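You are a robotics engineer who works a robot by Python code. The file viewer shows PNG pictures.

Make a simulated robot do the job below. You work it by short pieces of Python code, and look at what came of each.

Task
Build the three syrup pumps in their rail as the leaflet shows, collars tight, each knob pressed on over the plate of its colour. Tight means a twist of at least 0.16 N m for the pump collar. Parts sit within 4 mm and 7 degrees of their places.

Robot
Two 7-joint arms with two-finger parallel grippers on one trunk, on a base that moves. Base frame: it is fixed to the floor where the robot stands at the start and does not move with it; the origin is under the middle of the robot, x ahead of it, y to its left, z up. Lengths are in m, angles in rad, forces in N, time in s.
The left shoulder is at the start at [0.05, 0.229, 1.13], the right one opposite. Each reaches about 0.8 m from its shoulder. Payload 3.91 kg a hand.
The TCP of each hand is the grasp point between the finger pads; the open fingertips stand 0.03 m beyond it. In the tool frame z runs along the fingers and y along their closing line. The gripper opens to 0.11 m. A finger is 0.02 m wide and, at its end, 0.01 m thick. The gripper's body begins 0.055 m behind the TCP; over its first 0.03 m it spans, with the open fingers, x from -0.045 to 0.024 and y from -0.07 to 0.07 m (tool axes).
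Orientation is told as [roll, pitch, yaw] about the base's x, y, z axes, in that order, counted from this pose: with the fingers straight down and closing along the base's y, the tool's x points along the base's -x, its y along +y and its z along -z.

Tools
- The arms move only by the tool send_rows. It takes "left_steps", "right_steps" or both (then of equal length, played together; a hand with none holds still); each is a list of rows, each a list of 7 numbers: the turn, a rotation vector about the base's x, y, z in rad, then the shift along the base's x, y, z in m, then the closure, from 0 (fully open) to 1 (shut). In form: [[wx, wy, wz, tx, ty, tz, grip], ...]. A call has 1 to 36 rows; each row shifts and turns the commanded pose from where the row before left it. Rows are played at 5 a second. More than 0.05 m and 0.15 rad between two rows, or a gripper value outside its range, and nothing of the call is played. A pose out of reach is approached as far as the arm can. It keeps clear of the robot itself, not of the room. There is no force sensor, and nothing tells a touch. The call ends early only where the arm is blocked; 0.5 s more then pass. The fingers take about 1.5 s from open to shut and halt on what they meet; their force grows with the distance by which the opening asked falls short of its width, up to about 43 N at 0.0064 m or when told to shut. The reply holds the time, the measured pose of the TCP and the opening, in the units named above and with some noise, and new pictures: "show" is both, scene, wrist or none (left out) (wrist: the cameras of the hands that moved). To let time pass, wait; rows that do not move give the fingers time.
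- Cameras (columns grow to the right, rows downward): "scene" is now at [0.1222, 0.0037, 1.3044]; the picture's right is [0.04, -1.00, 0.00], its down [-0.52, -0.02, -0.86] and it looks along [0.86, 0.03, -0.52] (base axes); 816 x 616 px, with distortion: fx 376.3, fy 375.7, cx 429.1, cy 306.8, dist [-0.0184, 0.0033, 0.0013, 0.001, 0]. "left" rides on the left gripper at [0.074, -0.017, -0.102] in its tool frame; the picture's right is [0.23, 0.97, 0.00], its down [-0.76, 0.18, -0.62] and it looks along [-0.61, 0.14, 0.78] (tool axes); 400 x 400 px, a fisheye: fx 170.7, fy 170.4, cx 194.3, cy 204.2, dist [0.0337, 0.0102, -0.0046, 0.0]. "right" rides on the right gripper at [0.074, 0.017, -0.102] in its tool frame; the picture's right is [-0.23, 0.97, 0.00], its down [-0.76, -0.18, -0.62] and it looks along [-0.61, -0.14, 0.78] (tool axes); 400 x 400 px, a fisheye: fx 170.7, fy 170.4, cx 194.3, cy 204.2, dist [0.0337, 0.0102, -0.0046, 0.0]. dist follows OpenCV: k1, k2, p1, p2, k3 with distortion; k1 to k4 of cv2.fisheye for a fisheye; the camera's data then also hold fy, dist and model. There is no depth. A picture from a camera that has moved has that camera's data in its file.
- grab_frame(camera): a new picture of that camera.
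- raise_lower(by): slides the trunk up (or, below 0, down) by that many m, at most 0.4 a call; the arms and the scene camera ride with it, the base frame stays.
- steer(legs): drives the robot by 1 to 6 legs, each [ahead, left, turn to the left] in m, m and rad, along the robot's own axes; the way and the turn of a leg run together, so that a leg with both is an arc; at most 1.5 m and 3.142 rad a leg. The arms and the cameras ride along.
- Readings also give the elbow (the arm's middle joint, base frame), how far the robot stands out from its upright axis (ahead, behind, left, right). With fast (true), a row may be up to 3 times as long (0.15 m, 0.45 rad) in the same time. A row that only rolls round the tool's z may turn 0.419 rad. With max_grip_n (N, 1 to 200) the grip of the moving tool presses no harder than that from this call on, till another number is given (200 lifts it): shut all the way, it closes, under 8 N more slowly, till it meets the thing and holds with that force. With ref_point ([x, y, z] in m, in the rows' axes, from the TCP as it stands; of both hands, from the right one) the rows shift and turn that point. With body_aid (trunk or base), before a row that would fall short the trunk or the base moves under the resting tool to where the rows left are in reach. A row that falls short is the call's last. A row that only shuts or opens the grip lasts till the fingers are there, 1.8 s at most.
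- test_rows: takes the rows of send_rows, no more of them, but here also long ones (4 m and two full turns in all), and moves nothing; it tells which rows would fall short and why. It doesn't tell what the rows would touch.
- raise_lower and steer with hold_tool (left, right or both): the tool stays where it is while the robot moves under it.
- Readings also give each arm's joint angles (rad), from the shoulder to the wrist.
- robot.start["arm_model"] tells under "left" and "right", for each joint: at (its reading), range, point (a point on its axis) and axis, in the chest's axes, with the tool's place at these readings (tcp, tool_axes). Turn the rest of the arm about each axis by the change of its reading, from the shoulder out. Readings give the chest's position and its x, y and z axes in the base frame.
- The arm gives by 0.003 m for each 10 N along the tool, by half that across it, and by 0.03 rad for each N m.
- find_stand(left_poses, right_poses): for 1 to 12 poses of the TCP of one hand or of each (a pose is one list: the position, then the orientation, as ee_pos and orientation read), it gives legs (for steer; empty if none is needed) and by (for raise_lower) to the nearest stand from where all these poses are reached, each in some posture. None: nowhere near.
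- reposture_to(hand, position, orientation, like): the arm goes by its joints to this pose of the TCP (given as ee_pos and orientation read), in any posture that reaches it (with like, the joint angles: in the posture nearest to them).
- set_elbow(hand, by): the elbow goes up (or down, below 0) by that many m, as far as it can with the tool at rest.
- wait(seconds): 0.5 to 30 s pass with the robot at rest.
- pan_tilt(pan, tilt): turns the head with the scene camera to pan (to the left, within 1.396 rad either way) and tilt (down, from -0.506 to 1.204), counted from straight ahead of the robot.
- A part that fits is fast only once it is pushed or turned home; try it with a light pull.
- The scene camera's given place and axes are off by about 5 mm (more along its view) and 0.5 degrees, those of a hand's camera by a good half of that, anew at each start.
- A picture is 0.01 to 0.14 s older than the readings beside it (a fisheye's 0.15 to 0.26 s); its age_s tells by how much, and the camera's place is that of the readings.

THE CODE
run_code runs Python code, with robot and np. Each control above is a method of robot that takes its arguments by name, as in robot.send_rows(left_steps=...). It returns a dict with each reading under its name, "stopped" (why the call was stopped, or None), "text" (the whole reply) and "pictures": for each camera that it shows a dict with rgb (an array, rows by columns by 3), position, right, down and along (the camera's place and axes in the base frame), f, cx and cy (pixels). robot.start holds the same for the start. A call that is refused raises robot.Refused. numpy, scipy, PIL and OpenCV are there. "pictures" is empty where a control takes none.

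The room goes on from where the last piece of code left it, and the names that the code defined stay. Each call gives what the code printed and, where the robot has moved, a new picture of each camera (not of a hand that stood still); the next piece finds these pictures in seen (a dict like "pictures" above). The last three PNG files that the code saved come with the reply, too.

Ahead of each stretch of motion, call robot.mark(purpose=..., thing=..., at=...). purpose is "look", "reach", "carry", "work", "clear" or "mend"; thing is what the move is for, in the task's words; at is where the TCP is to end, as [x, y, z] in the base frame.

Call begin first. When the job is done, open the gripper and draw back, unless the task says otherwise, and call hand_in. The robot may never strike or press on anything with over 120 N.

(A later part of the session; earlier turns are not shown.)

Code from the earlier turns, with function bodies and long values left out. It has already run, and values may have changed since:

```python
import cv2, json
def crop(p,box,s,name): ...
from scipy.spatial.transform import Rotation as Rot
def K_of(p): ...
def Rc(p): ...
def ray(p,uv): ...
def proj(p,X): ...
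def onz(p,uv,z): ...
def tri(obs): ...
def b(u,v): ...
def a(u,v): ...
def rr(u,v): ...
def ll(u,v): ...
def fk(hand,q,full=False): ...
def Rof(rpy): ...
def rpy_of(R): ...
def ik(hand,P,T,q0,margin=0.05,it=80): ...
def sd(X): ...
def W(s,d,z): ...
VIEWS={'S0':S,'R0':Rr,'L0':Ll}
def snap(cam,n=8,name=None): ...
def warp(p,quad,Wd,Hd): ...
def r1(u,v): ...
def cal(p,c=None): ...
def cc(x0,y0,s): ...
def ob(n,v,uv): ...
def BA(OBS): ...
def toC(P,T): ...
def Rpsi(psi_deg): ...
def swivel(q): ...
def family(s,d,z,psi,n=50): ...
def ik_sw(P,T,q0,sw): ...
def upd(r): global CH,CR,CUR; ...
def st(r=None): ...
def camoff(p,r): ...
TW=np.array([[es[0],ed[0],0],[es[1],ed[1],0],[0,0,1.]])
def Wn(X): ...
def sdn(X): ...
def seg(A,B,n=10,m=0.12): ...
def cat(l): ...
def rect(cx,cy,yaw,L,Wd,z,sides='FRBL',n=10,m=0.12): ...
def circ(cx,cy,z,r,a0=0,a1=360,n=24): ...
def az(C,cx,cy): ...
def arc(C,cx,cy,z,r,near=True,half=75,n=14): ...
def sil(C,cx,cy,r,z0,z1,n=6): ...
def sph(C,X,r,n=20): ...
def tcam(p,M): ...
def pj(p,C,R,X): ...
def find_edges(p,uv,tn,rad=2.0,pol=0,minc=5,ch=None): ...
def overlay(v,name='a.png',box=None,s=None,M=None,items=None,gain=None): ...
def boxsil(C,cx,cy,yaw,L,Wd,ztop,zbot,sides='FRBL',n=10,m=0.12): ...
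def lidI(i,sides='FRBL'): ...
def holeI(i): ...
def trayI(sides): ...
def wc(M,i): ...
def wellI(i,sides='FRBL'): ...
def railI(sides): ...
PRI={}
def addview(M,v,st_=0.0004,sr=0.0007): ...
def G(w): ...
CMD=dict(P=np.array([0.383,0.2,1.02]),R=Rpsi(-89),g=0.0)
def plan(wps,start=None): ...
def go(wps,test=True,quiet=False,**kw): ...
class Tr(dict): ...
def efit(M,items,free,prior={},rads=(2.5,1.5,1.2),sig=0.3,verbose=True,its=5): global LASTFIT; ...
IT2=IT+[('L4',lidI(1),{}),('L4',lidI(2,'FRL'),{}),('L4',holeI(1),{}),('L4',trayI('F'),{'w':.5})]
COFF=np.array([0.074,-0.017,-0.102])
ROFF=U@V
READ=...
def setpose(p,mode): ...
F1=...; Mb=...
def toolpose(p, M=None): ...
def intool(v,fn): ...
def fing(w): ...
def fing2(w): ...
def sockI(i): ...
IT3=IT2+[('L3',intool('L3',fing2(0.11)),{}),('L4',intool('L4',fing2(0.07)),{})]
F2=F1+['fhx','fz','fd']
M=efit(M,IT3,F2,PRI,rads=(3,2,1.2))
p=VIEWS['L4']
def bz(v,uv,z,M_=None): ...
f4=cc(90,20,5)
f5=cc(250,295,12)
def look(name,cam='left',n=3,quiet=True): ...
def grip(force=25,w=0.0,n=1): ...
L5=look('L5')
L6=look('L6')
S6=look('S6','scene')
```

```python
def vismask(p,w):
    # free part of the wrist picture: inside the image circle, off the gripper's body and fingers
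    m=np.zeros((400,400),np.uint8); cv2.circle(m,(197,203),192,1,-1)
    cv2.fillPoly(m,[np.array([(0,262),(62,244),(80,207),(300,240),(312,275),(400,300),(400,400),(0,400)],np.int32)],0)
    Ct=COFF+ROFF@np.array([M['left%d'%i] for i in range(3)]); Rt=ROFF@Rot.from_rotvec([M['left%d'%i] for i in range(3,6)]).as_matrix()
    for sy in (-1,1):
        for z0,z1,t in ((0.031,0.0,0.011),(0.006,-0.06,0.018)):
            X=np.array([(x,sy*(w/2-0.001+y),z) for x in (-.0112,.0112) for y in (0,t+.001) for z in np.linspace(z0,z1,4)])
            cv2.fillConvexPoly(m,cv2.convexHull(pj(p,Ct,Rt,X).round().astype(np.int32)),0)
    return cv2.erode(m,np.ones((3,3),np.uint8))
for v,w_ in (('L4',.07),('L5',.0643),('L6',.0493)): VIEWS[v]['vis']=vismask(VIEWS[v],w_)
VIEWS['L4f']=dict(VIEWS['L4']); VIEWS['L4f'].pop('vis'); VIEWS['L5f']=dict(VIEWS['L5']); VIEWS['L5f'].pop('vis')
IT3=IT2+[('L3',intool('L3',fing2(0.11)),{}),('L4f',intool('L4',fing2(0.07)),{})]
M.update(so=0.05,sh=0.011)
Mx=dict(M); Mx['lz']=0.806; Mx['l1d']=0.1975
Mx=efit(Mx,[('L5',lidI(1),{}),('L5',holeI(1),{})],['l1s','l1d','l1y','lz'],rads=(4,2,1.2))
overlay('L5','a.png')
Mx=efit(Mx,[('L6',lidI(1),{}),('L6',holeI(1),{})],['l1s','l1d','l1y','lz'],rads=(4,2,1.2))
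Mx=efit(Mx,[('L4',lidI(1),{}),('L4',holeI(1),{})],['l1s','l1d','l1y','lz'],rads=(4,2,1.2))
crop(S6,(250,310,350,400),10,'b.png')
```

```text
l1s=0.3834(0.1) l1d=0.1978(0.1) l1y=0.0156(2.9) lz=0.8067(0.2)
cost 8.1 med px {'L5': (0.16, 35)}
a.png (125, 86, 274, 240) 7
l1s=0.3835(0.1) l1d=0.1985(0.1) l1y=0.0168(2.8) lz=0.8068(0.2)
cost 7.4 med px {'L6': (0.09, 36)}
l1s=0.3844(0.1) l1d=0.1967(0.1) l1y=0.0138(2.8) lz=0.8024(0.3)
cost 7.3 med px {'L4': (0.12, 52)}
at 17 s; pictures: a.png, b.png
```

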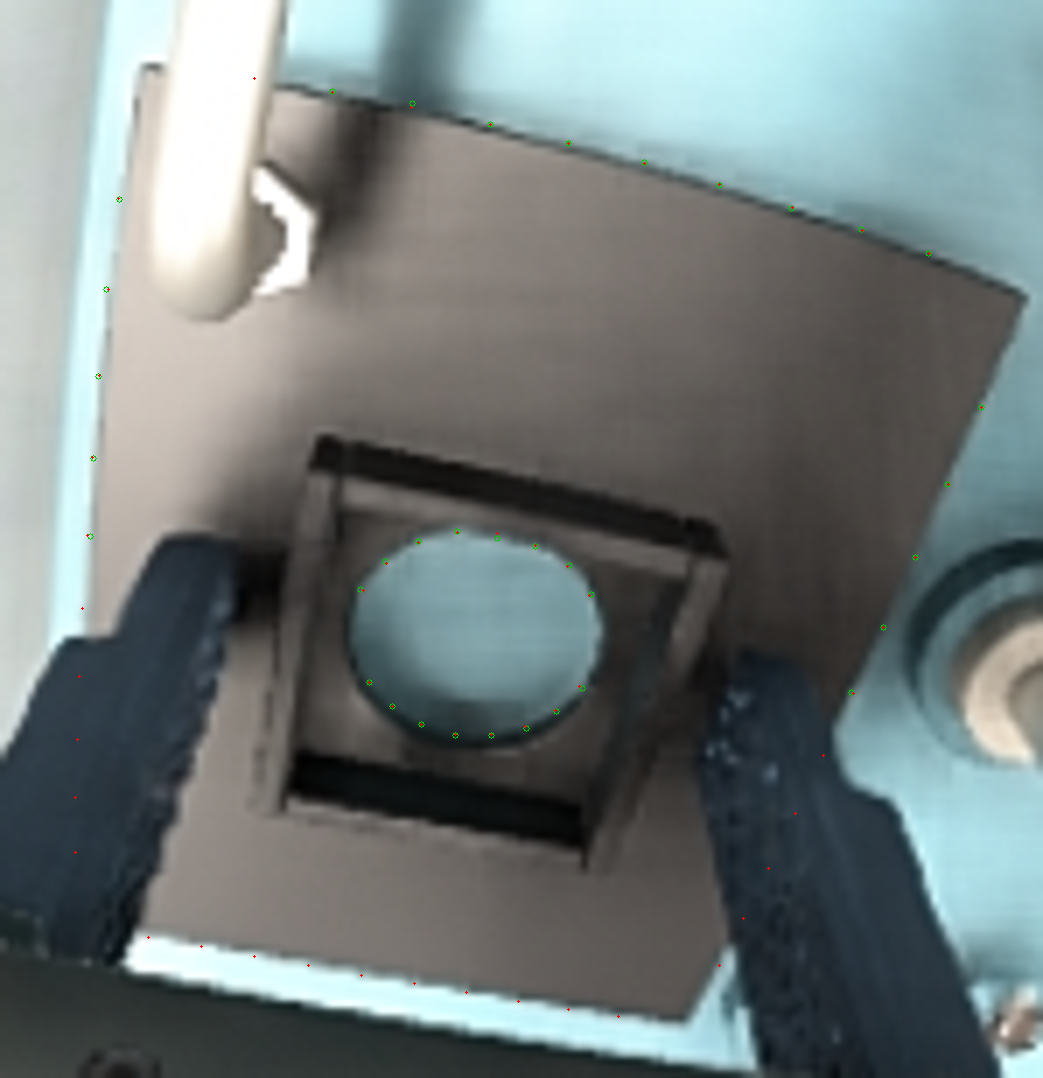

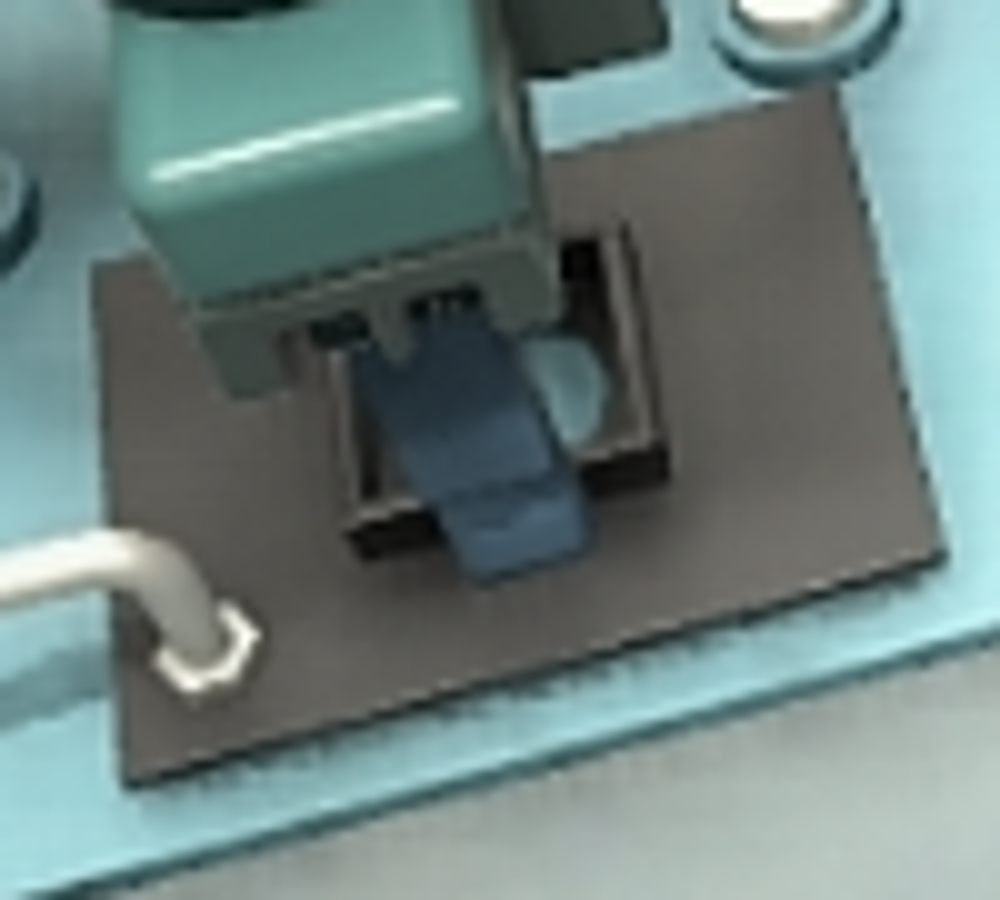

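```python
print({v:VIEWS[v]['age_s'] for v in ('L1','L2','L3','L4','L5','L6')})
def vismask(p,w):
    m=np.zeros((400,400),np.uint8); cv2.circle(m,(197,203),192,1,-1)
    cv2.fillPoly(m,[np.array([(0,262),(62,244),(78,211),(190,227),(298,245),(312,275),(400,300),(400,400),(0,400)],np.int32)],0)
    Ct=COFF+ROFF@np.array([M['left%d'%i] for i in range(3)]); Rt=ROFF@Rot.from_rotvec([M['left%d'%i] for i in range(3,6)]).as_matrix()
    for sy in (-1,1):
        for z0,z1,t in ((0.031,0.0,0.011),(0.008,-0.06,0.018)):
            X=np.array([(x,sy*(w/2-0.0005+y),z) for x in (-.0105,.0105) for y in (0,t+.001) for z in np.linspace(z0,z1,4)])
            cv2.fillConvexPoly(m,cv2.convexHull(pj(p,Ct,Rt,X).round().astype(np.int32)),0)
    return cv2.erode(m,np.ones((3,3),np.uint8))
for v,w_ in (('L4',.07),('L5',.0643),('L6',.0493)): VIEWS[v]['vis']=vismask(VIEWS[v],w_)
M.update(p1s=0.2906,p1d=0.272,p2s=0.367,p2d=0.273,p3s=0.443,p3d=0.2745,pz=0.875,pr=0.005,ppz=0.808,ppr=0.0115,kys=0.347,kyd=0.312,kbs=0.241,kbd=0.1655,krs=0.0458,krd=0.427,kz=0.82,kr=0.0165,kh=0.006)
def rodI(i): return lambda M,C: cat([sil(C,M['p%ds'%i],M['p%dd'%i],M['pr'],M['ppz']+0.02,M['pz']-0.008,6),arc(C,M['p%ds'%i],M['p%dd'%i],M['pz']-0.0005,M['pr'],False,70,5)])
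def pistI(i): return lambda M,C: cat([circ(M['p%ds'%i],M['p%dd'%i],M['ppz'],M['ppr'],az(C,M['p%ds'%i],M['p%dd'%i])+a0,az(C,M['p%ds'%i],M['p%dd'%i])+a1,4) for a0,a1 in ((90,140),(220,270))])
def ellsil(C,X,ra,rc,n=20):
    S_=np.array([1,1,ra/rc]); P,T=sph((C-X)*S_,np.zeros(3),ra,n); T=T/S_
    return P/S_+X,T/np.linalg.norm(T,axis=1)[:,None]
def knobI(k): return lambda M,C: ellsil(C,np.array([M[k+'s'],M[k+'d'],M['kz']]),M['kr'],M['kh'])
EX=[(v,rodI(i),{}) for v,ii in (('L3',(1,2,3)),('L4',(1,2)),('L5',(1,2)),('S3',(1,2,3))) for i in ii]+[(v,knobI(k),{'w':.7}) for v,kk in (('L1',('ky','kb','kr')),('L2',('ky','kb','kr')),('L3',('ky','kb')),('L4',('ky',))) for k in kk]
IT4=IT3+EX+[('L5',lidI(1),{}),('L5',holeI(1),{}),('L5',lidI(2,'FL'),{}),('L5',trayI('F'),{'w':.5}),('L5f',intool('L5',fing2(0.0643)),{})]
Mx=dict(M); F3=F2+addview(Mx,'L5',0.0005,0.001)+['p1s','p1d','p2s','p2d','p3s','p3d','pz','pr','kys','kyd','kbs','kbd','krs','krd','kz','kr','kh']
for i in range(3): PRI['L4_%d'%i]=(0,0.005); PRI['L3_%d'%i]=(0,0.002);PRI['L2_%d'%i]=(0,0.001);PRI['L1_%d'%i]=(0,0.002);PRI['S0_%d'%i]=(0,0.002);PRI['S1_%d'%i]=(0,0.002)
Mx['L5_2']=-0.003
Mx=efit(Mx,IT4,F3,PRI,rads=(3,2,1.2))
overlay('L5','a.png'); overlay('L3','b.png')
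```

```text
{'L1': 0.211, 'L2': 0.196, 'L3': 0.196, 'L4': 0.21, 'L5': 0.194, 'L6': 0.194}
scene0=0.0012(1.0) scene1=-0.0013(0.8) scene2=-0.0005(1.3) scene3=-0.0039(0.9) scene4=-0.0035(1.2) scene5=-0.0078(1.0) left0=0.0011(0.2) left1=-0.0009(0.4) left2=-0.0040(0.6) left3=-0.0049(1.2) left4=-0.0003(1.2) left5=-0.0043(0.9) trs=0.2541(0.6) trd=0.2484(0.5) try_=0.0162(1.7) trL=0.4557(1.2) trz=0.7970(1.0) l1s=0.3831(0.5) l1d=0.1972(0.5) l1y=0.0152(1.7) l2s=0.3717(0.6) l2d=0.3900(0.7) l2y=0.0283(2.0) l3s=0.1952(0.6) l3d=0.3817(0.7) l3y=0.0915(3.7) lL=0.1278(0.3) lW=0.1038(0.3) lz=0.8073(1.0) lt=0.0033(0.2) hr=0.0165(0.1) rs=0.7073(1.2) rd=0.1279(0.6) ry=0.0156(1.4) rL=0.3590(1.0) rW=0.1398(0.5) rz=0.9095(0.9) wL=0.0906(0.3) wW=0.1094(0.3) wp=0.1154(0.3) fhx=0.0098(0.1) fz=0.0301(0.5) fd=0.0007(0.1) p1s=0.2913(0.5) p1d=0.2724(0.6) p2s=0.3668(0.5) p2d=0.2737(0.6) p3s=0.4423(0.6) p3d=0.2749(0.6) pz=0.8759(0.9) pr=0.0059(0.0) kys=0.3486(0.6) kyd=0.3113(0.9) kbs=0.2439(0.7) kbd=0.1661(0.5) krs=0.0451(1.3) krd=0.4287(1.4) kz=0.8237(2.0) kr=0.0169(0.2) kh=0.0354(1.5)
cost 317.9 med px {'L1': (0.11, 233), 'L2': (0.14, 344), 'L3': (0.13, 286), 'S0': (0.14, 253), 'S1': (0.09, 205), 'S3': (0.11, 246), 'L4': (0.12, 127), 'L4f': (0.12, 38), 'L5': (0.11, 85), 'L5f': (0.17, 38)}
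   L1 [-1.4  1.5  0.1  0.1  0.2  0.8]
   L2 [-0.6  0.2  0.2  1.  -0.9  0.5]
   L3 [-0.4  1.2  1.2 -0.1  0.7 -0.2]
   S0 [ 0.8  1.1 -1.4  0.3 -0.6 -0.8]
   S1 [-1.5  0.3 -0.7 -0.5  0.1  0.7]
   L4 [-0.3  0.9  5.4 -0.4  0.1 -0.8]
   L5 [ 0.2 -0.3 -0.2 -0.3  0.1 -0.4]
a.png (121, 0, 385, 249) 4
b.png (105, 0, 348, 242) 4
at 17 s; pictures: a.png, b.png
```

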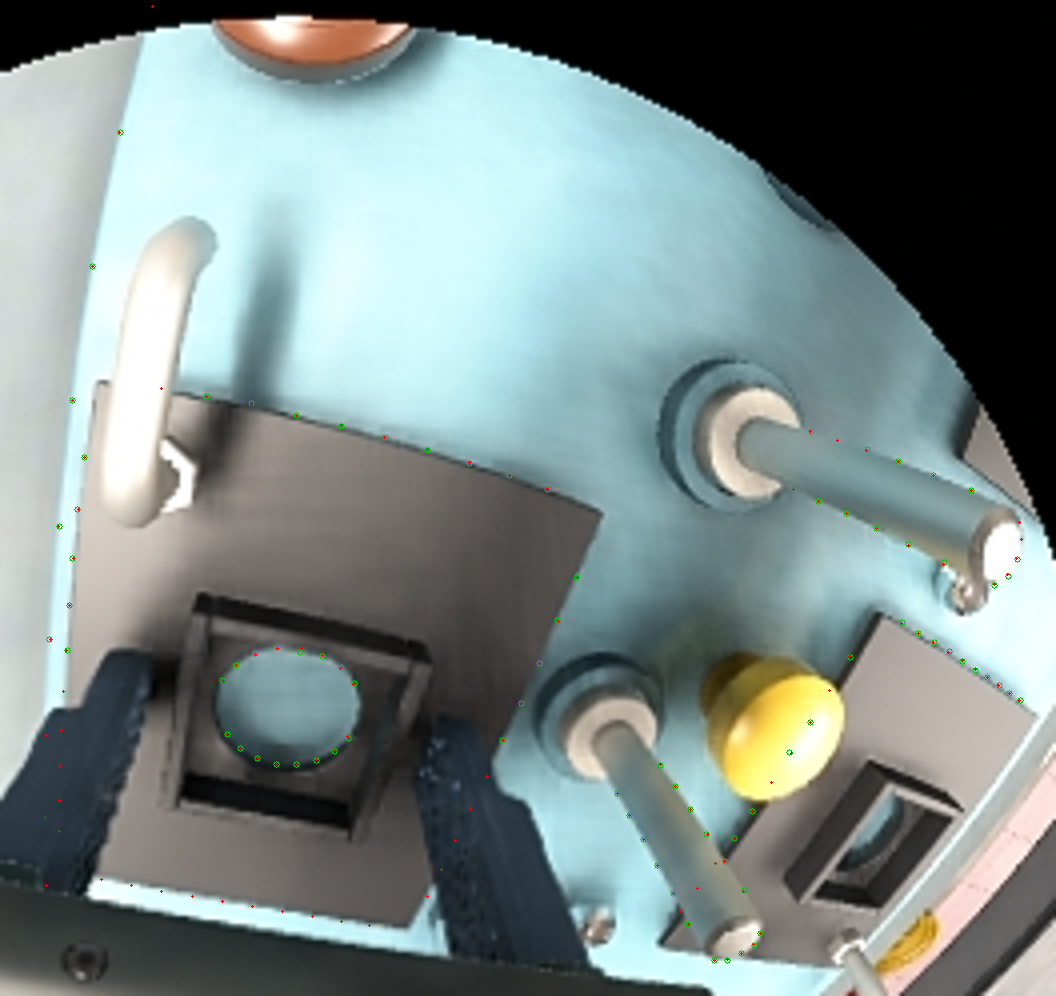

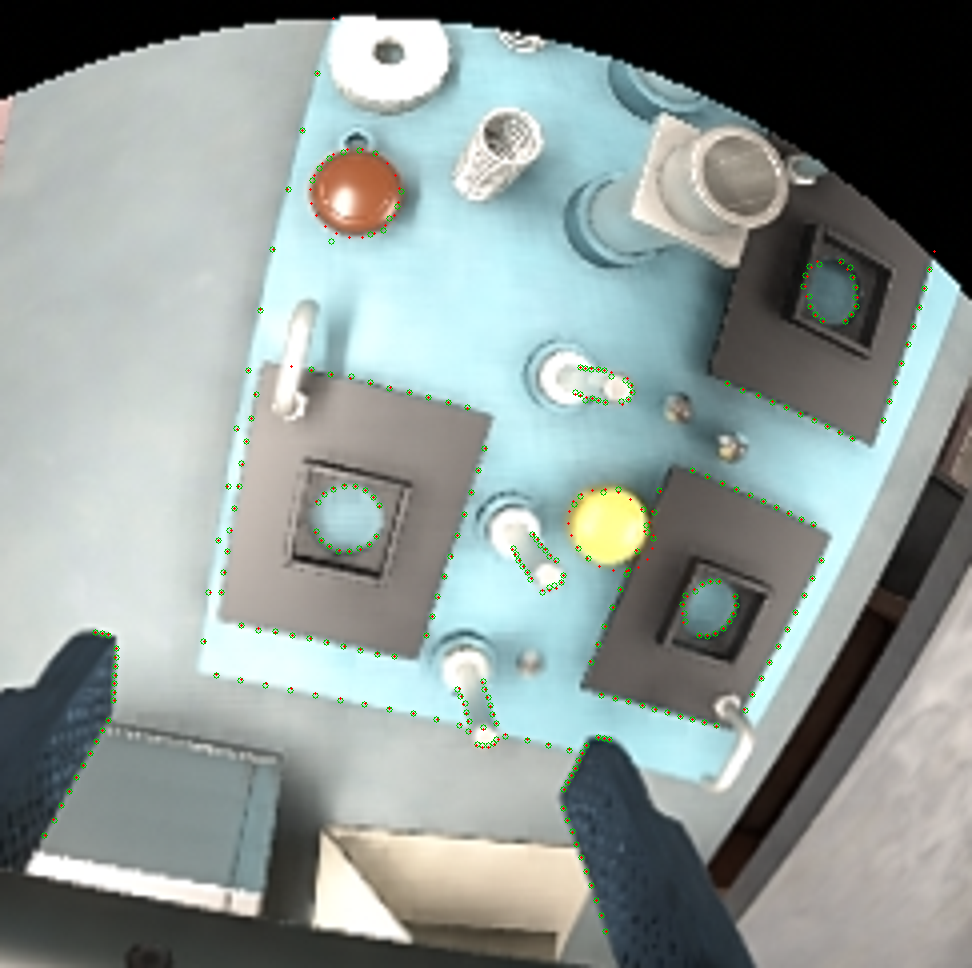

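```python
F3=[k for k in F3 if k[0]!='k']; IT4=[it for it in IT4 if it[2].get('w')!=.7]
M=efit(Mx,IT4,F3,PRI,rads=(1.5,1.2),verbose=False); M.update(kys=0.3486,kyd=0.3113,kbs=0.243,kbd=0.166,krs=0.0451,krd=0.428,kz=0.821,kr=0.0169,kh=0.006)
print({k:round(M[k],4) for k in ('rs','rd','ry','rz','wp','lz','left0','left1','left2')})
def settle(): return upd(robot.wait(seconds=0.5))
w3=wc(M,3); print(w3)
robot.mark(purpose='carry',thing='pump lid',at=W(w3[0],w3[1],0.943).tolist())
r=go([dict(P=(0.384,0.196,0.97),b=0.05),dict(P=(0.60,0.135,0.995),psi=-35,b=0.08),dict(P=(w3[0],w3[1],0.985),psi=0.9,b=0.01),dict(P=(w3[0],w3[1],0.968))])
settle(); st(); L7=look('L7'); S7=look('S7','scene')
crop(L7,(40,20,360,260),4,'a.png'); crop(S7,(440,170,680,400),5,'b.png')
```

```text
{'rs': np.float64(0.7073), 'rd': np.float64(0.1279), 'ry': np.float64(0.0156), 'rz': np.float64(0.9095), 'wp': np.float64(0.1154), 'lz': np.float64(0.8073), 'left0': np.float64(0.0011), 'left1': np.float64(-0.0009), 'left2': np.float64(-0.004)}
(np.float64(0.8226926355376971), np.float64(0.12968463507189384))
rows 18 cmd [0.8227 0.1297 0.968 ] err mm [-1.3  0.2  0.6]
t 21.0 stop None tcp [0.8214 0.1299 0.9686] rp [0. 0.] psi 0.63 w 0.0493 q [ 1.39  0.19 -1.26  1.03  1.28 -1.7   1.67] elb [0.52 0.14 1.13] chest [ 0.1926 -0.1592  1.1742]
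t 21.5 stop None tcp [0.8218 0.1299 0.9681] rp [0. 0.] psi 0.63 w 0.0493 q [ 1.39  0.19 -1.26  1.03  1.28 -1.7   1.67] elb [0.52 0.14 1.12] chest [ 0.1926 -0.1592  1.1742]
L7 given-read mm [-0.1  1.   0.7] mrad [ 1.7 -0.9 -1.5]
at 21 s; pictures: scene, left, a.png, b.png
```

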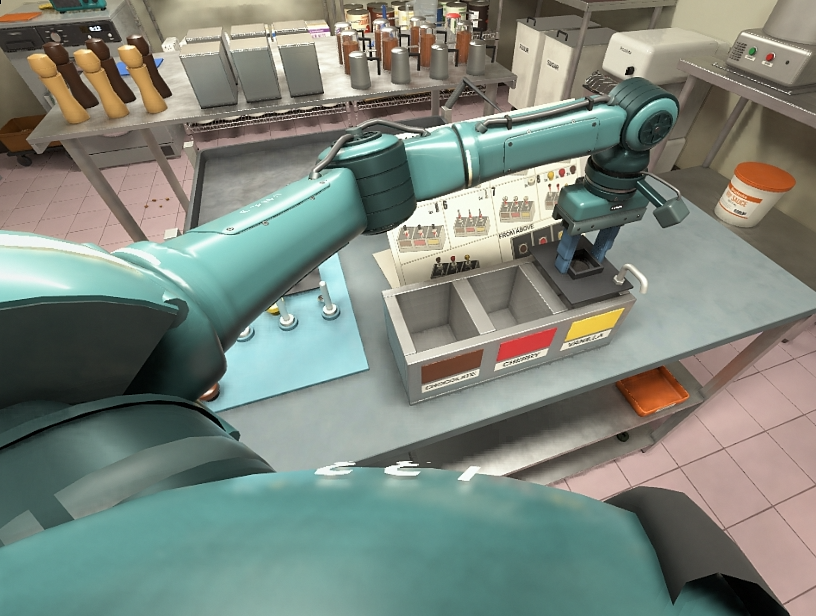

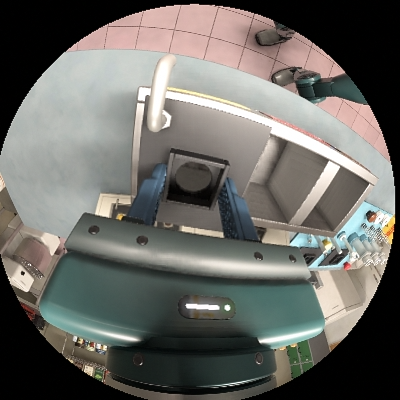

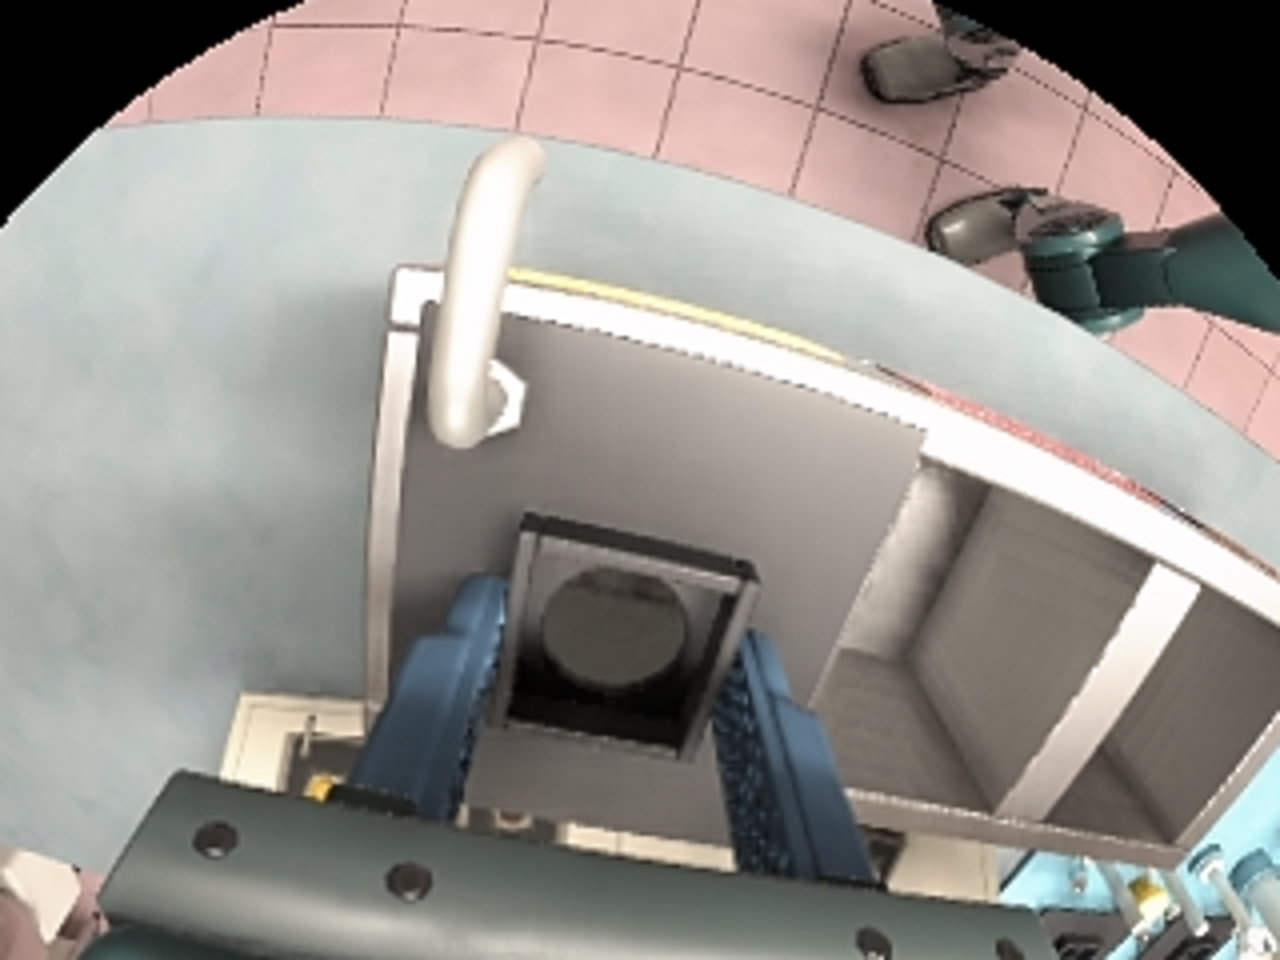

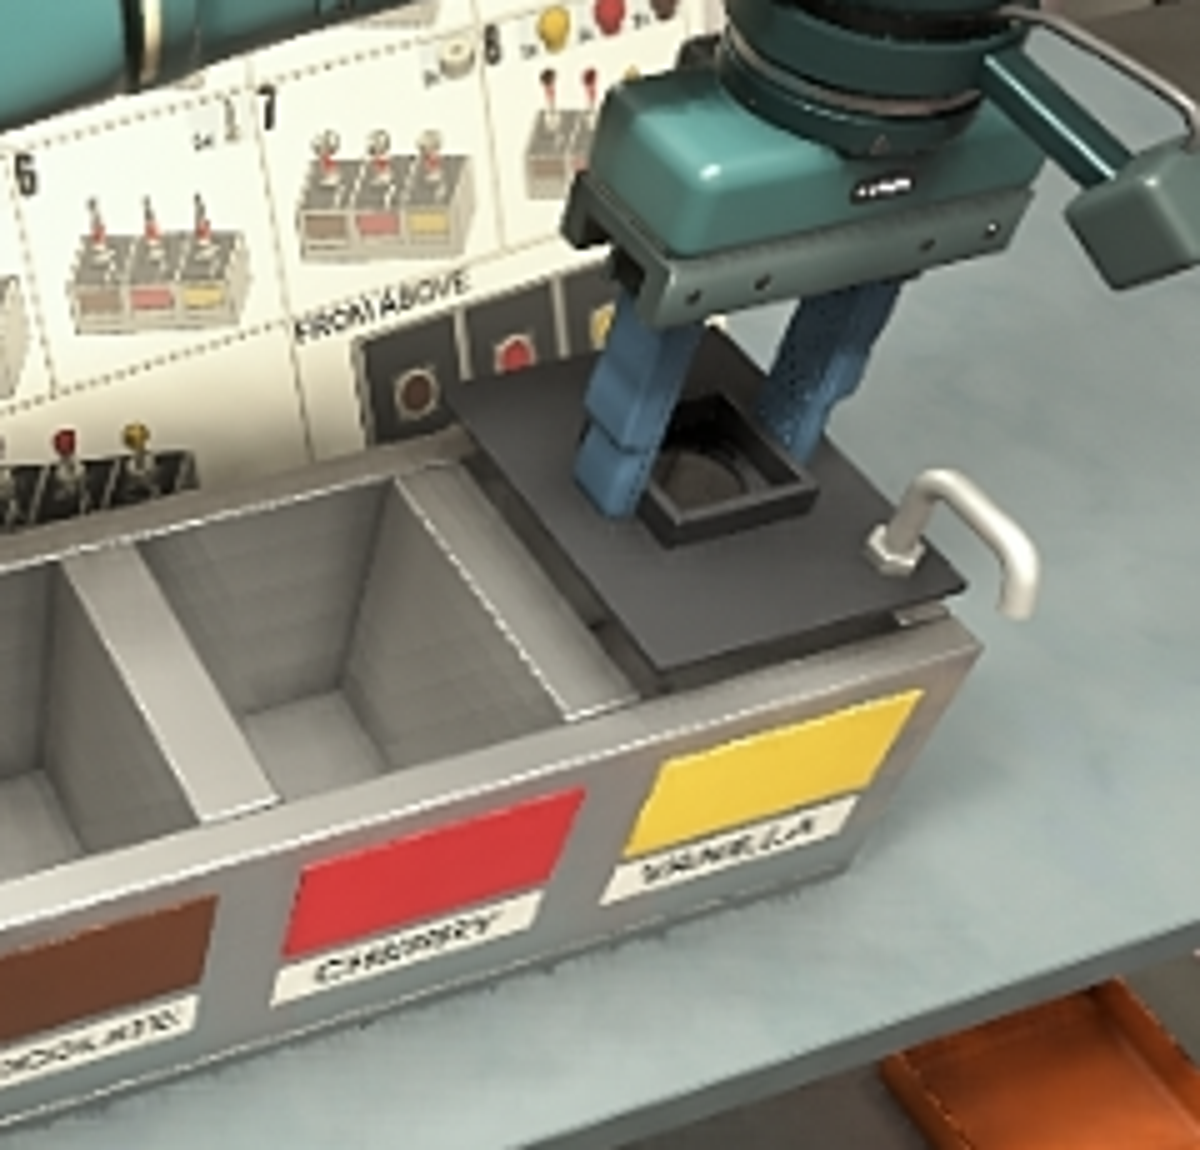

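```python
def prep(v,w=None):
    p=VIEWS[v]; w=p['w'] if w is None else w
    VIEWS[v+'f']=dict(p); VIEWS[v+'f'].pop('vis',None); p['vis']=vismask(p,w); return p
prep('L7')
def occl(v,polys):
    # mask function that leaves out image points inside the projected 3D point sets
    p=VIEWS[v]; C,R=tcam(p,M); m=np.ones(p['img'].shape[:2],np.uint8)
    for X in polys: cv2.fillConvexPoly(m,cv2.convexHull(pj(p,C,R,np.array(X,float)).round().astype(np.int32)),0)
    m=cv2.erode(m,np.ones((5,5),np.uint8))
    return lambda uv: m[np.clip(uv[:,1].round().astype(int),0,m.shape[0]-1),np.clip(uv[:,0].round().astype(int),0,m.shape[1]-1)]
M.update(l4s=0.8218,l4d=0.129,l4y=np.pi/2+0.012,l4z=0.9365)
def lidZ(i,sides='FRBL'): return lambda M,C: boxsil(C,M['l%ds'%i],M['l%dd'%i],M['l%dy'%i],M['lL'],M['lW'],M['l%dz'%i],M['l%dz'%i]-M['lt'],sides)
lidpoly=rect(M['l4s'],M['l4d'],M['l4y'],M['lL'],M['lW'],M['l4z'],'FRBL',10,0)[0]
mL=occl('L7',[lidpoly]); mS=occl('S7',[lidpoly])
I7=[('L7',lidZ(4),{}),('S7',lidZ(4,'LB'),{}),('S7',lidZ(4,'F'),{'mask':lambda uv:uv[:,1]>262}),('L7',wellI(1),{}),('L7',wellI(2),{'mask':mL}),('L7',railI('FR'),{'mask':mL}),
    ('S7',wellI(1),{}),('S7',wellI(2),{'mask':mS}),('S7',wellI(3,'L'),{'mask':mS}),('S7',railI('B'),{'mask':lambda uv:uv[:,0]<525})]
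F4=F3+['l4s','l4d','l4y','l4z']+addview(M,'L7',0.0005,0.001)+addview(M,'S7',0.0005,0.0005)
IT5=IT4+I7
M=efit(M,IT5,F4,PRI,rads=(3,2,1.2))
print('well3',wc(M,3),'lid',M['l4s'],M['l4d'],M['l4y']-np.pi/2-M['ry'])
overlay('L7','a.png'); overlay('S7','b.png')
```

```text
scene0=0.0022(0.7) scene1=-0.0003(0.7) scene2=-0.0009(0.9) scene3=-0.0033(0.9) scene4=-0.0041(1.0) scene5=-0.0068(0.8) left0=0.0011(0.2) left1=-0.0006(0.3) left2=-0.0039(0.6) left3=-0.0028(1.1) left4=-0.0004(1.0) left5=-0.0041(0.8) trs=0.2541(0.5) trd=0.2482(0.5) try_=0.0159(1.6) trL=0.4565(0.7) trz=0.7961(0.8) l1s=0.3833(0.4) l1d=0.1971(0.4) l1y=0.0148(1.5) l2s=0.3719(0.5) l2d=0.3901(0.5) l2y=0.0280(1.9) l3s=0.1951(0.6) l3d=0.3820(0.6) l3y=0.0910(3.6) lL=0.1280(0.2) lW=0.1040(0.2) lz=0.8064(0.7) lt=0.0031(0.2) hr=0.0164(0.1) rs=0.7082(0.4) rd=0.1276(0.4) ry=0.0149(1.1) rL=0.3593(0.5) rW=0.1392(0.3) rz=0.9085(0.7) wL=0.0908(0.1) wW=0.1100(0.2) wp=0.1156(0.2) fhx=0.0098(0.1) fz=0.0301(0.5) fd=0.0007(0.1) p1s=0.2914(0.5) p1d=0.2725(0.5) p2s=0.3670(0.4) p2d=0.2737(0.5) p3s=0.4427(0.4) p3d=0.2749(0.5) pz=0.8754(0.7) pr=0.0059(0.0) l4s=0.8213(0.5) l4d=0.1290(0.4) l4y=1.5836(2.9) l4z=0.9384(0.7)
cost 353.3 med px {'L1': (0.09, 189), 'L2': (0.12, 298), 'L3': (0.11, 264), 'S0': (0.15, 250), 'S1': (0.11, 205), 'S3': (0.12, 246), 'L4': (0.11, 120), 'L4f': (0.12, 38), 'L5': (0.11, 85), 'L5f': (0.17, 38), 'L7': (0.2, 97), 'S7': (0.13, 102)}
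   L1 [-1.1  1.8  0.7  0.2  0.1  0.6]
   L2 [-0.2  0.5  0.4  1.3 -1.1  0.3]
   L3 [ 0.   1.2  1.1 -0.2  0.5 -0.1]
   S0 [ 0.2  0.6 -1.1  0.1 -1.  -0.7]
   S1 [-1.   0.1 -0.5 -0.8  0.2  0.5]
   L4 [-0.2  0.8  5.1 -0.3 -0.1 -0.8]
   L5 [ 0.2 -0.5 -0.6 -0.4 -0.1 -0.4]
   L7 [-0.1  0.1  0.3 -0.9 -0.3  0.3]
   S7 [ 0.2  0.1 -0.2  0.1  0.1 -0.2]
well3 (np.float64(0.8237958937067416), np.float64(0.1293318936844972)) lid 0.8213096805415039 0.1289728728913726 -0.00205748715264816
a.png (121, 78, 383, 241) 4
b.png (383, 228, 637, 360) 4
at 21 s; pictures: a.png, b.png
```

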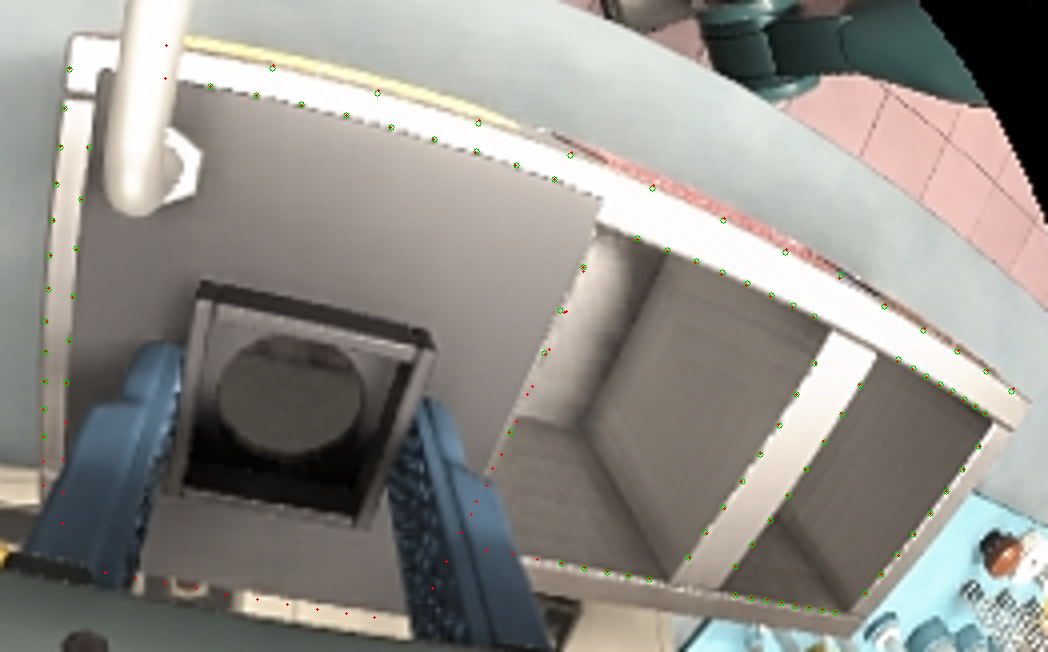

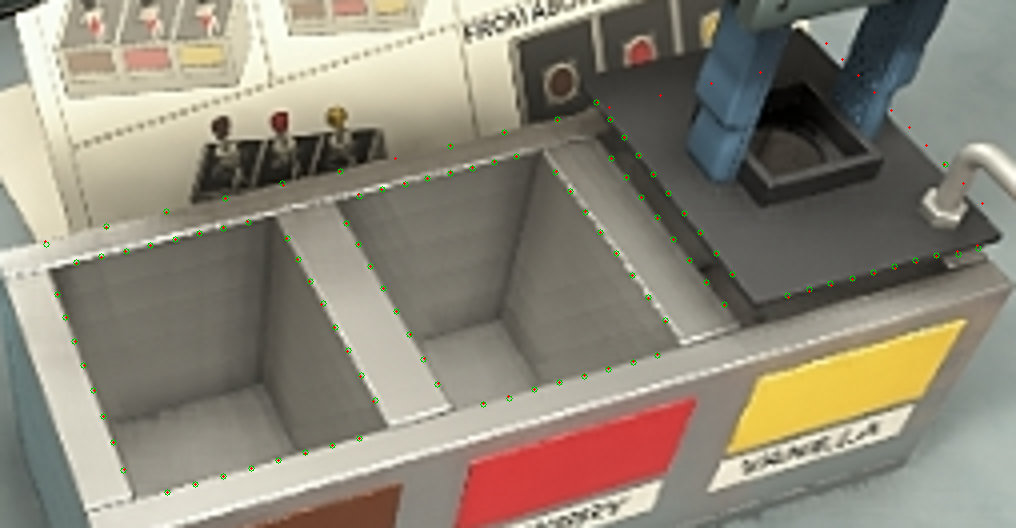

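```python
IT5=[it for it in IT5 if not (it[0]=='S7' and it in I7[1:3])]
def lidTop(i,sides): return lambda M,C: rect(M['l%ds'%i],M['l%dd'%i],M['l%dy'%i],M['lL'],M['lW'],M['l%dz'%i],sides)
IT5+=[('S7',lidTop(4,'F'),{'mask':lambda uv:(uv[:,1]>262)&(uv[:,1]<275)})]
M['l4z']=0.9362
M=efit(M,IT5,F4,PRI,rads=(2,1.2),verbose=False); print({k:round(M[k],4) for k in ('rs','rd','ry','rz','wp','lz','l4s','l4d','l4y','l4z')},wc(M,3))
w3=wc(M,3); dl=np.array([w3[0]-M['l4s'],w3[1]-M['l4d']]); print(dl)
P=CMD['P'].copy(); P[:2]+=dl
r=go([dict(P=(P[0],P[1],0.957),psi=1.1,v=0.01,b=0.004),dict(P=(P[0],P[1],0.9425),v=0.005)])
settle(); st(); L8=look('L8'); S8=look('S8','scene')
crop(L8,(100,60,320,250),5,'a.png'); crop(S8,(500,220,660,350),7,'b.png')
```

```text
{'rs': np.float64(0.7081), 'rd': np.float64(0.128), 'ry': np.float64(0.0158), 'rz': np.float64(0.9089), 'wp': np.float64(0.1156), 'lz': np.float64(0.8065), 'l4s': np.float64(0.8218), 'l4d': np.float64(0.1291), 'l4y': np.float64(1.5822), 'l4z': np.float64(0.9358)} (np.float64(0.8236051395538322), np.float64(0.12980225619549962))
[0.0018 0.0007]
rows 5 cmd [0.8245 0.1304 0.9425] err mm [-0.6  1.3  1.8]
t 22.7 stop None tcp [0.824  0.1318 0.9443] rp [0.001 0.   ] psi 1.15 w 0.0491 q [ 1.35  0.18 -1.27  1.    1.25 -1.66  1.66] elb [0.52 0.14 1.12] chest [ 0.1922 -0.159   1.1743]
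t 23.2 stop None tcp [0.824  0.1318 0.9443] rp [0.001 0.   ] psi 1.15 w 0.0492 q [ 1.35  0.18 -1.27  1.    1.25 -1.66  1.66] elb [0.52 0.14 1.12] chest [ 0.1923 -0.159   1.1742]
L8 given-read mm [ 0.9 -0.2  0.1] mrad [ 0.4  0.9 -0.2]
at 23 s; pictures: scene, left, a.png, b.png
```

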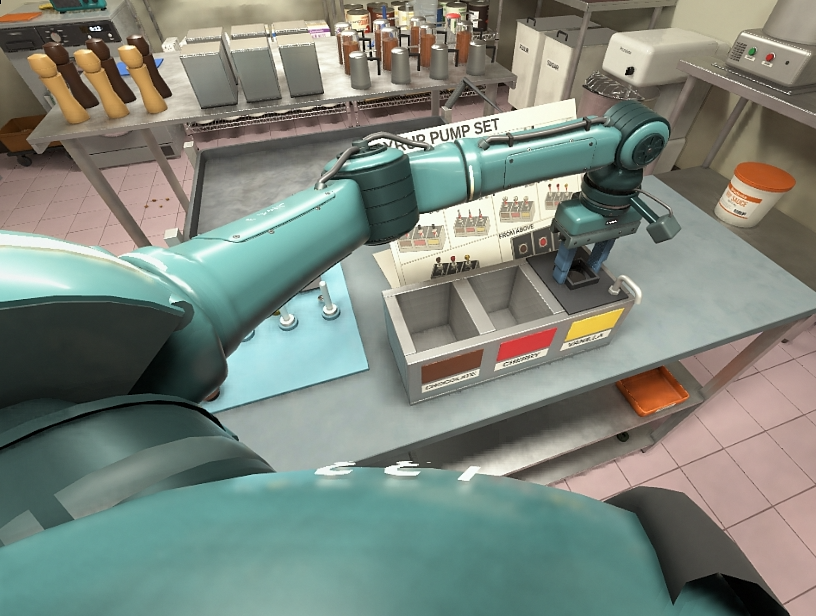

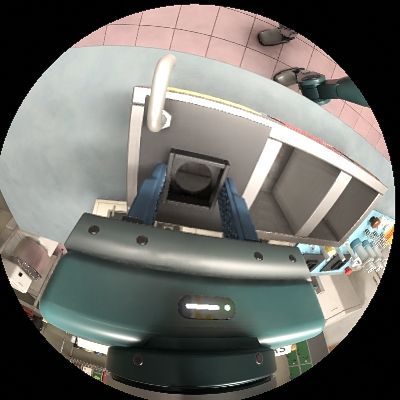

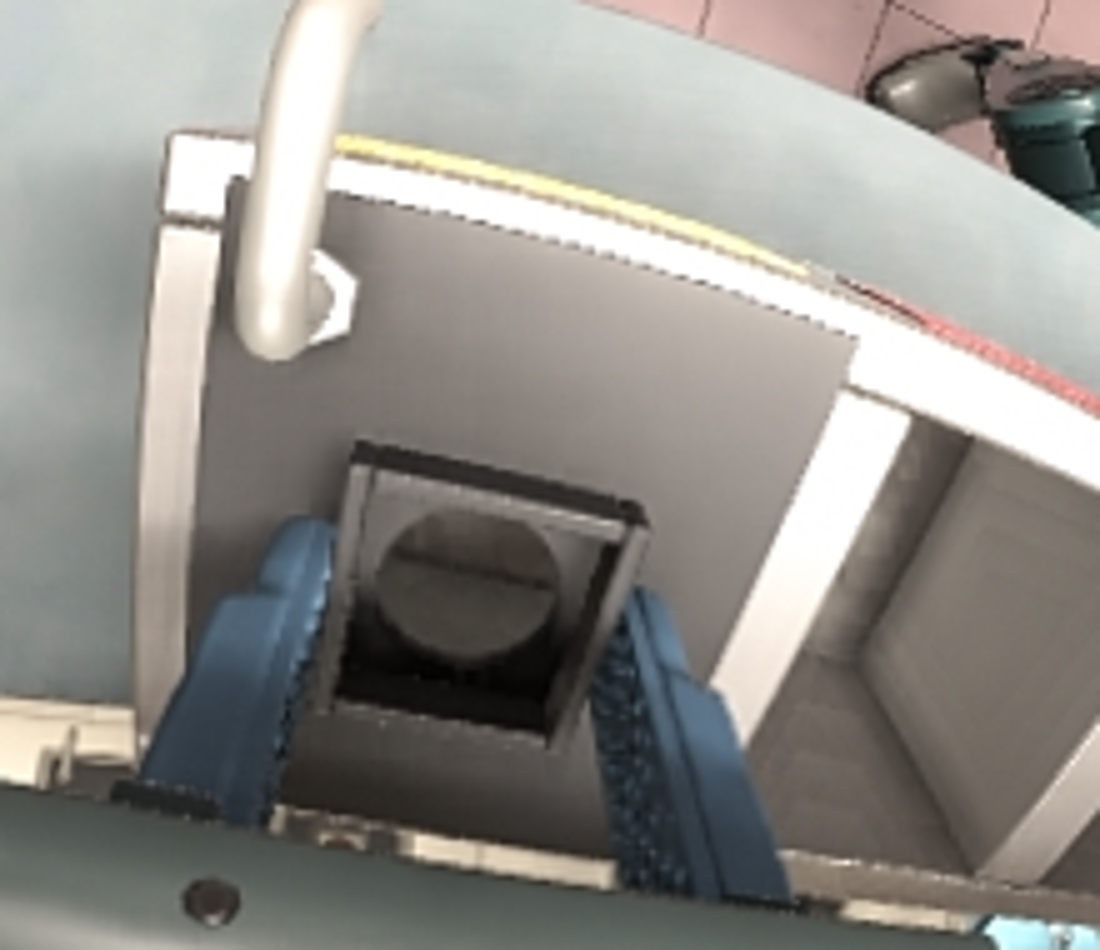

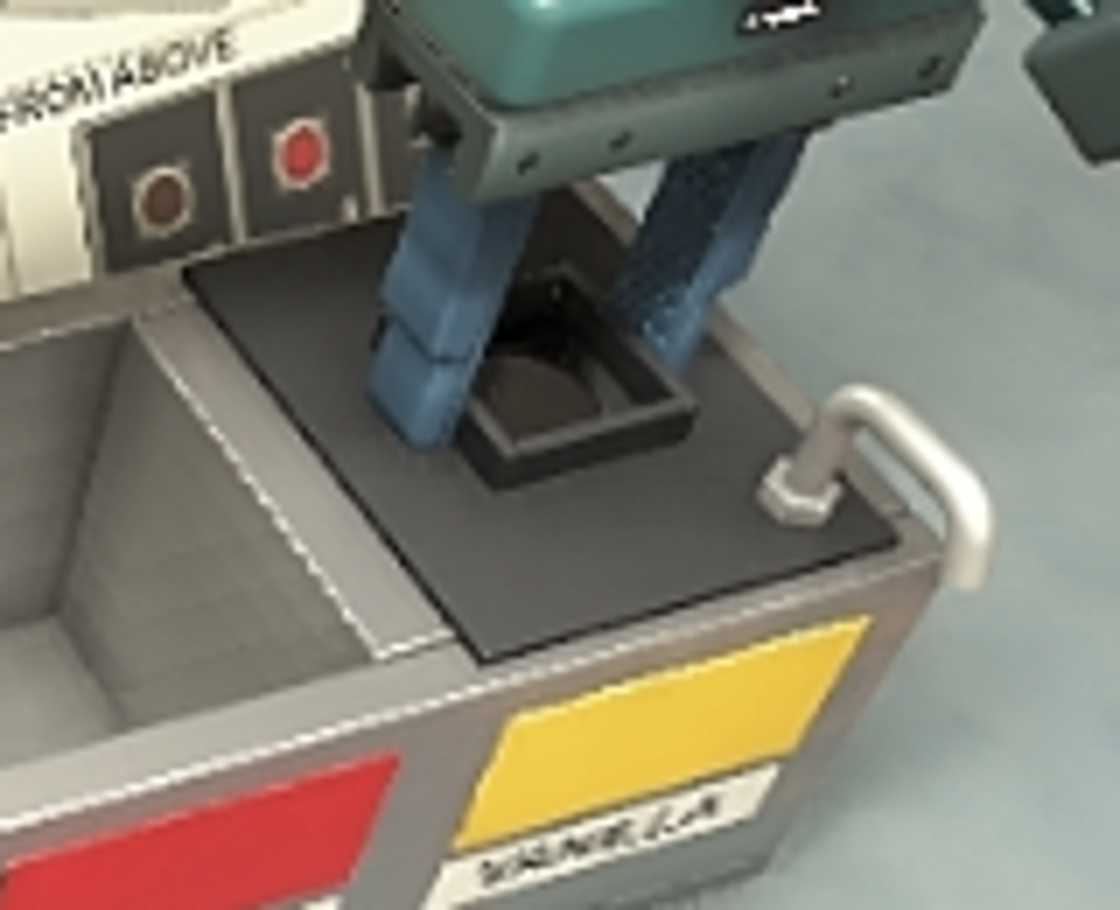

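```python
robot.mark(purpose='clear',thing='pump lid',at=W(0.82,0.13,1.0).tolist())
r=grip(25,0.066)
robot.mark(purpose='reach',thing='second pump lid',at=W(M['l2s'],M['l2d'],0.8395).tolist())
ps=np.degrees(M['l2y'])
r=go([dict(P=(0.8245,0.1304,1.01),b=0.03),dict(P=(0.47,0.17,1.01),b=0.1),dict(P=(M['l2s'],M['l2d'],0.95),psi=ps,b=0.05),dict(P=(M['l2s'],M['l2d'],0.8395),v=0.03)])
settle(); st(); L9=look('L9'); S9=look('S9','scene')
crop(L9,(60,10,340,250),4,'a.png'); crop(S9,(500,220,660,350),7,'b.png')
```

```text
t 23.7 stop None tcp [0.8242 0.1314 0.9441] rp [ 0.001 -0.002] psi 1.15 w 0.0661 q [ 1.35  0.18 -1.28  1.    1.25 -1.66  1.66] elb [0.53 0.13 1.11] chest [ 0.1923 -0.159   1.1742]
rows 22 cmd [0.3719 0.3904 0.8395] err mm [ 0.6  1.2 -0.2]
t 28.6 stop None tcp [0.3725 0.3916 0.8393] rp [-0.003 -0.002] psi 1.49 w 0.0662 q [ 0.95  1.36 -1.28  1.33  1.53 -1.23  0.85] elb [0.18 0.18 1.13] chest [ 0.1916 -0.1599  1.1717]
t 29.1 stop None tcp [0.3725 0.3917 0.8396] rp [-0.003 -0.002] psi 1.49 w 0.0662 q [ 0.95  1.36 -1.28  1.33  1.53 -1.23  0.85] elb [0.18 0.18 1.13] chest [ 0.1916 -0.16    1.1717]
L9 given-read mm [ 0.5  2.3 -0.6] mrad [ 0.9  0.  -3.3]
at 29 s; pictures: scene, left, a.png, b.png
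```

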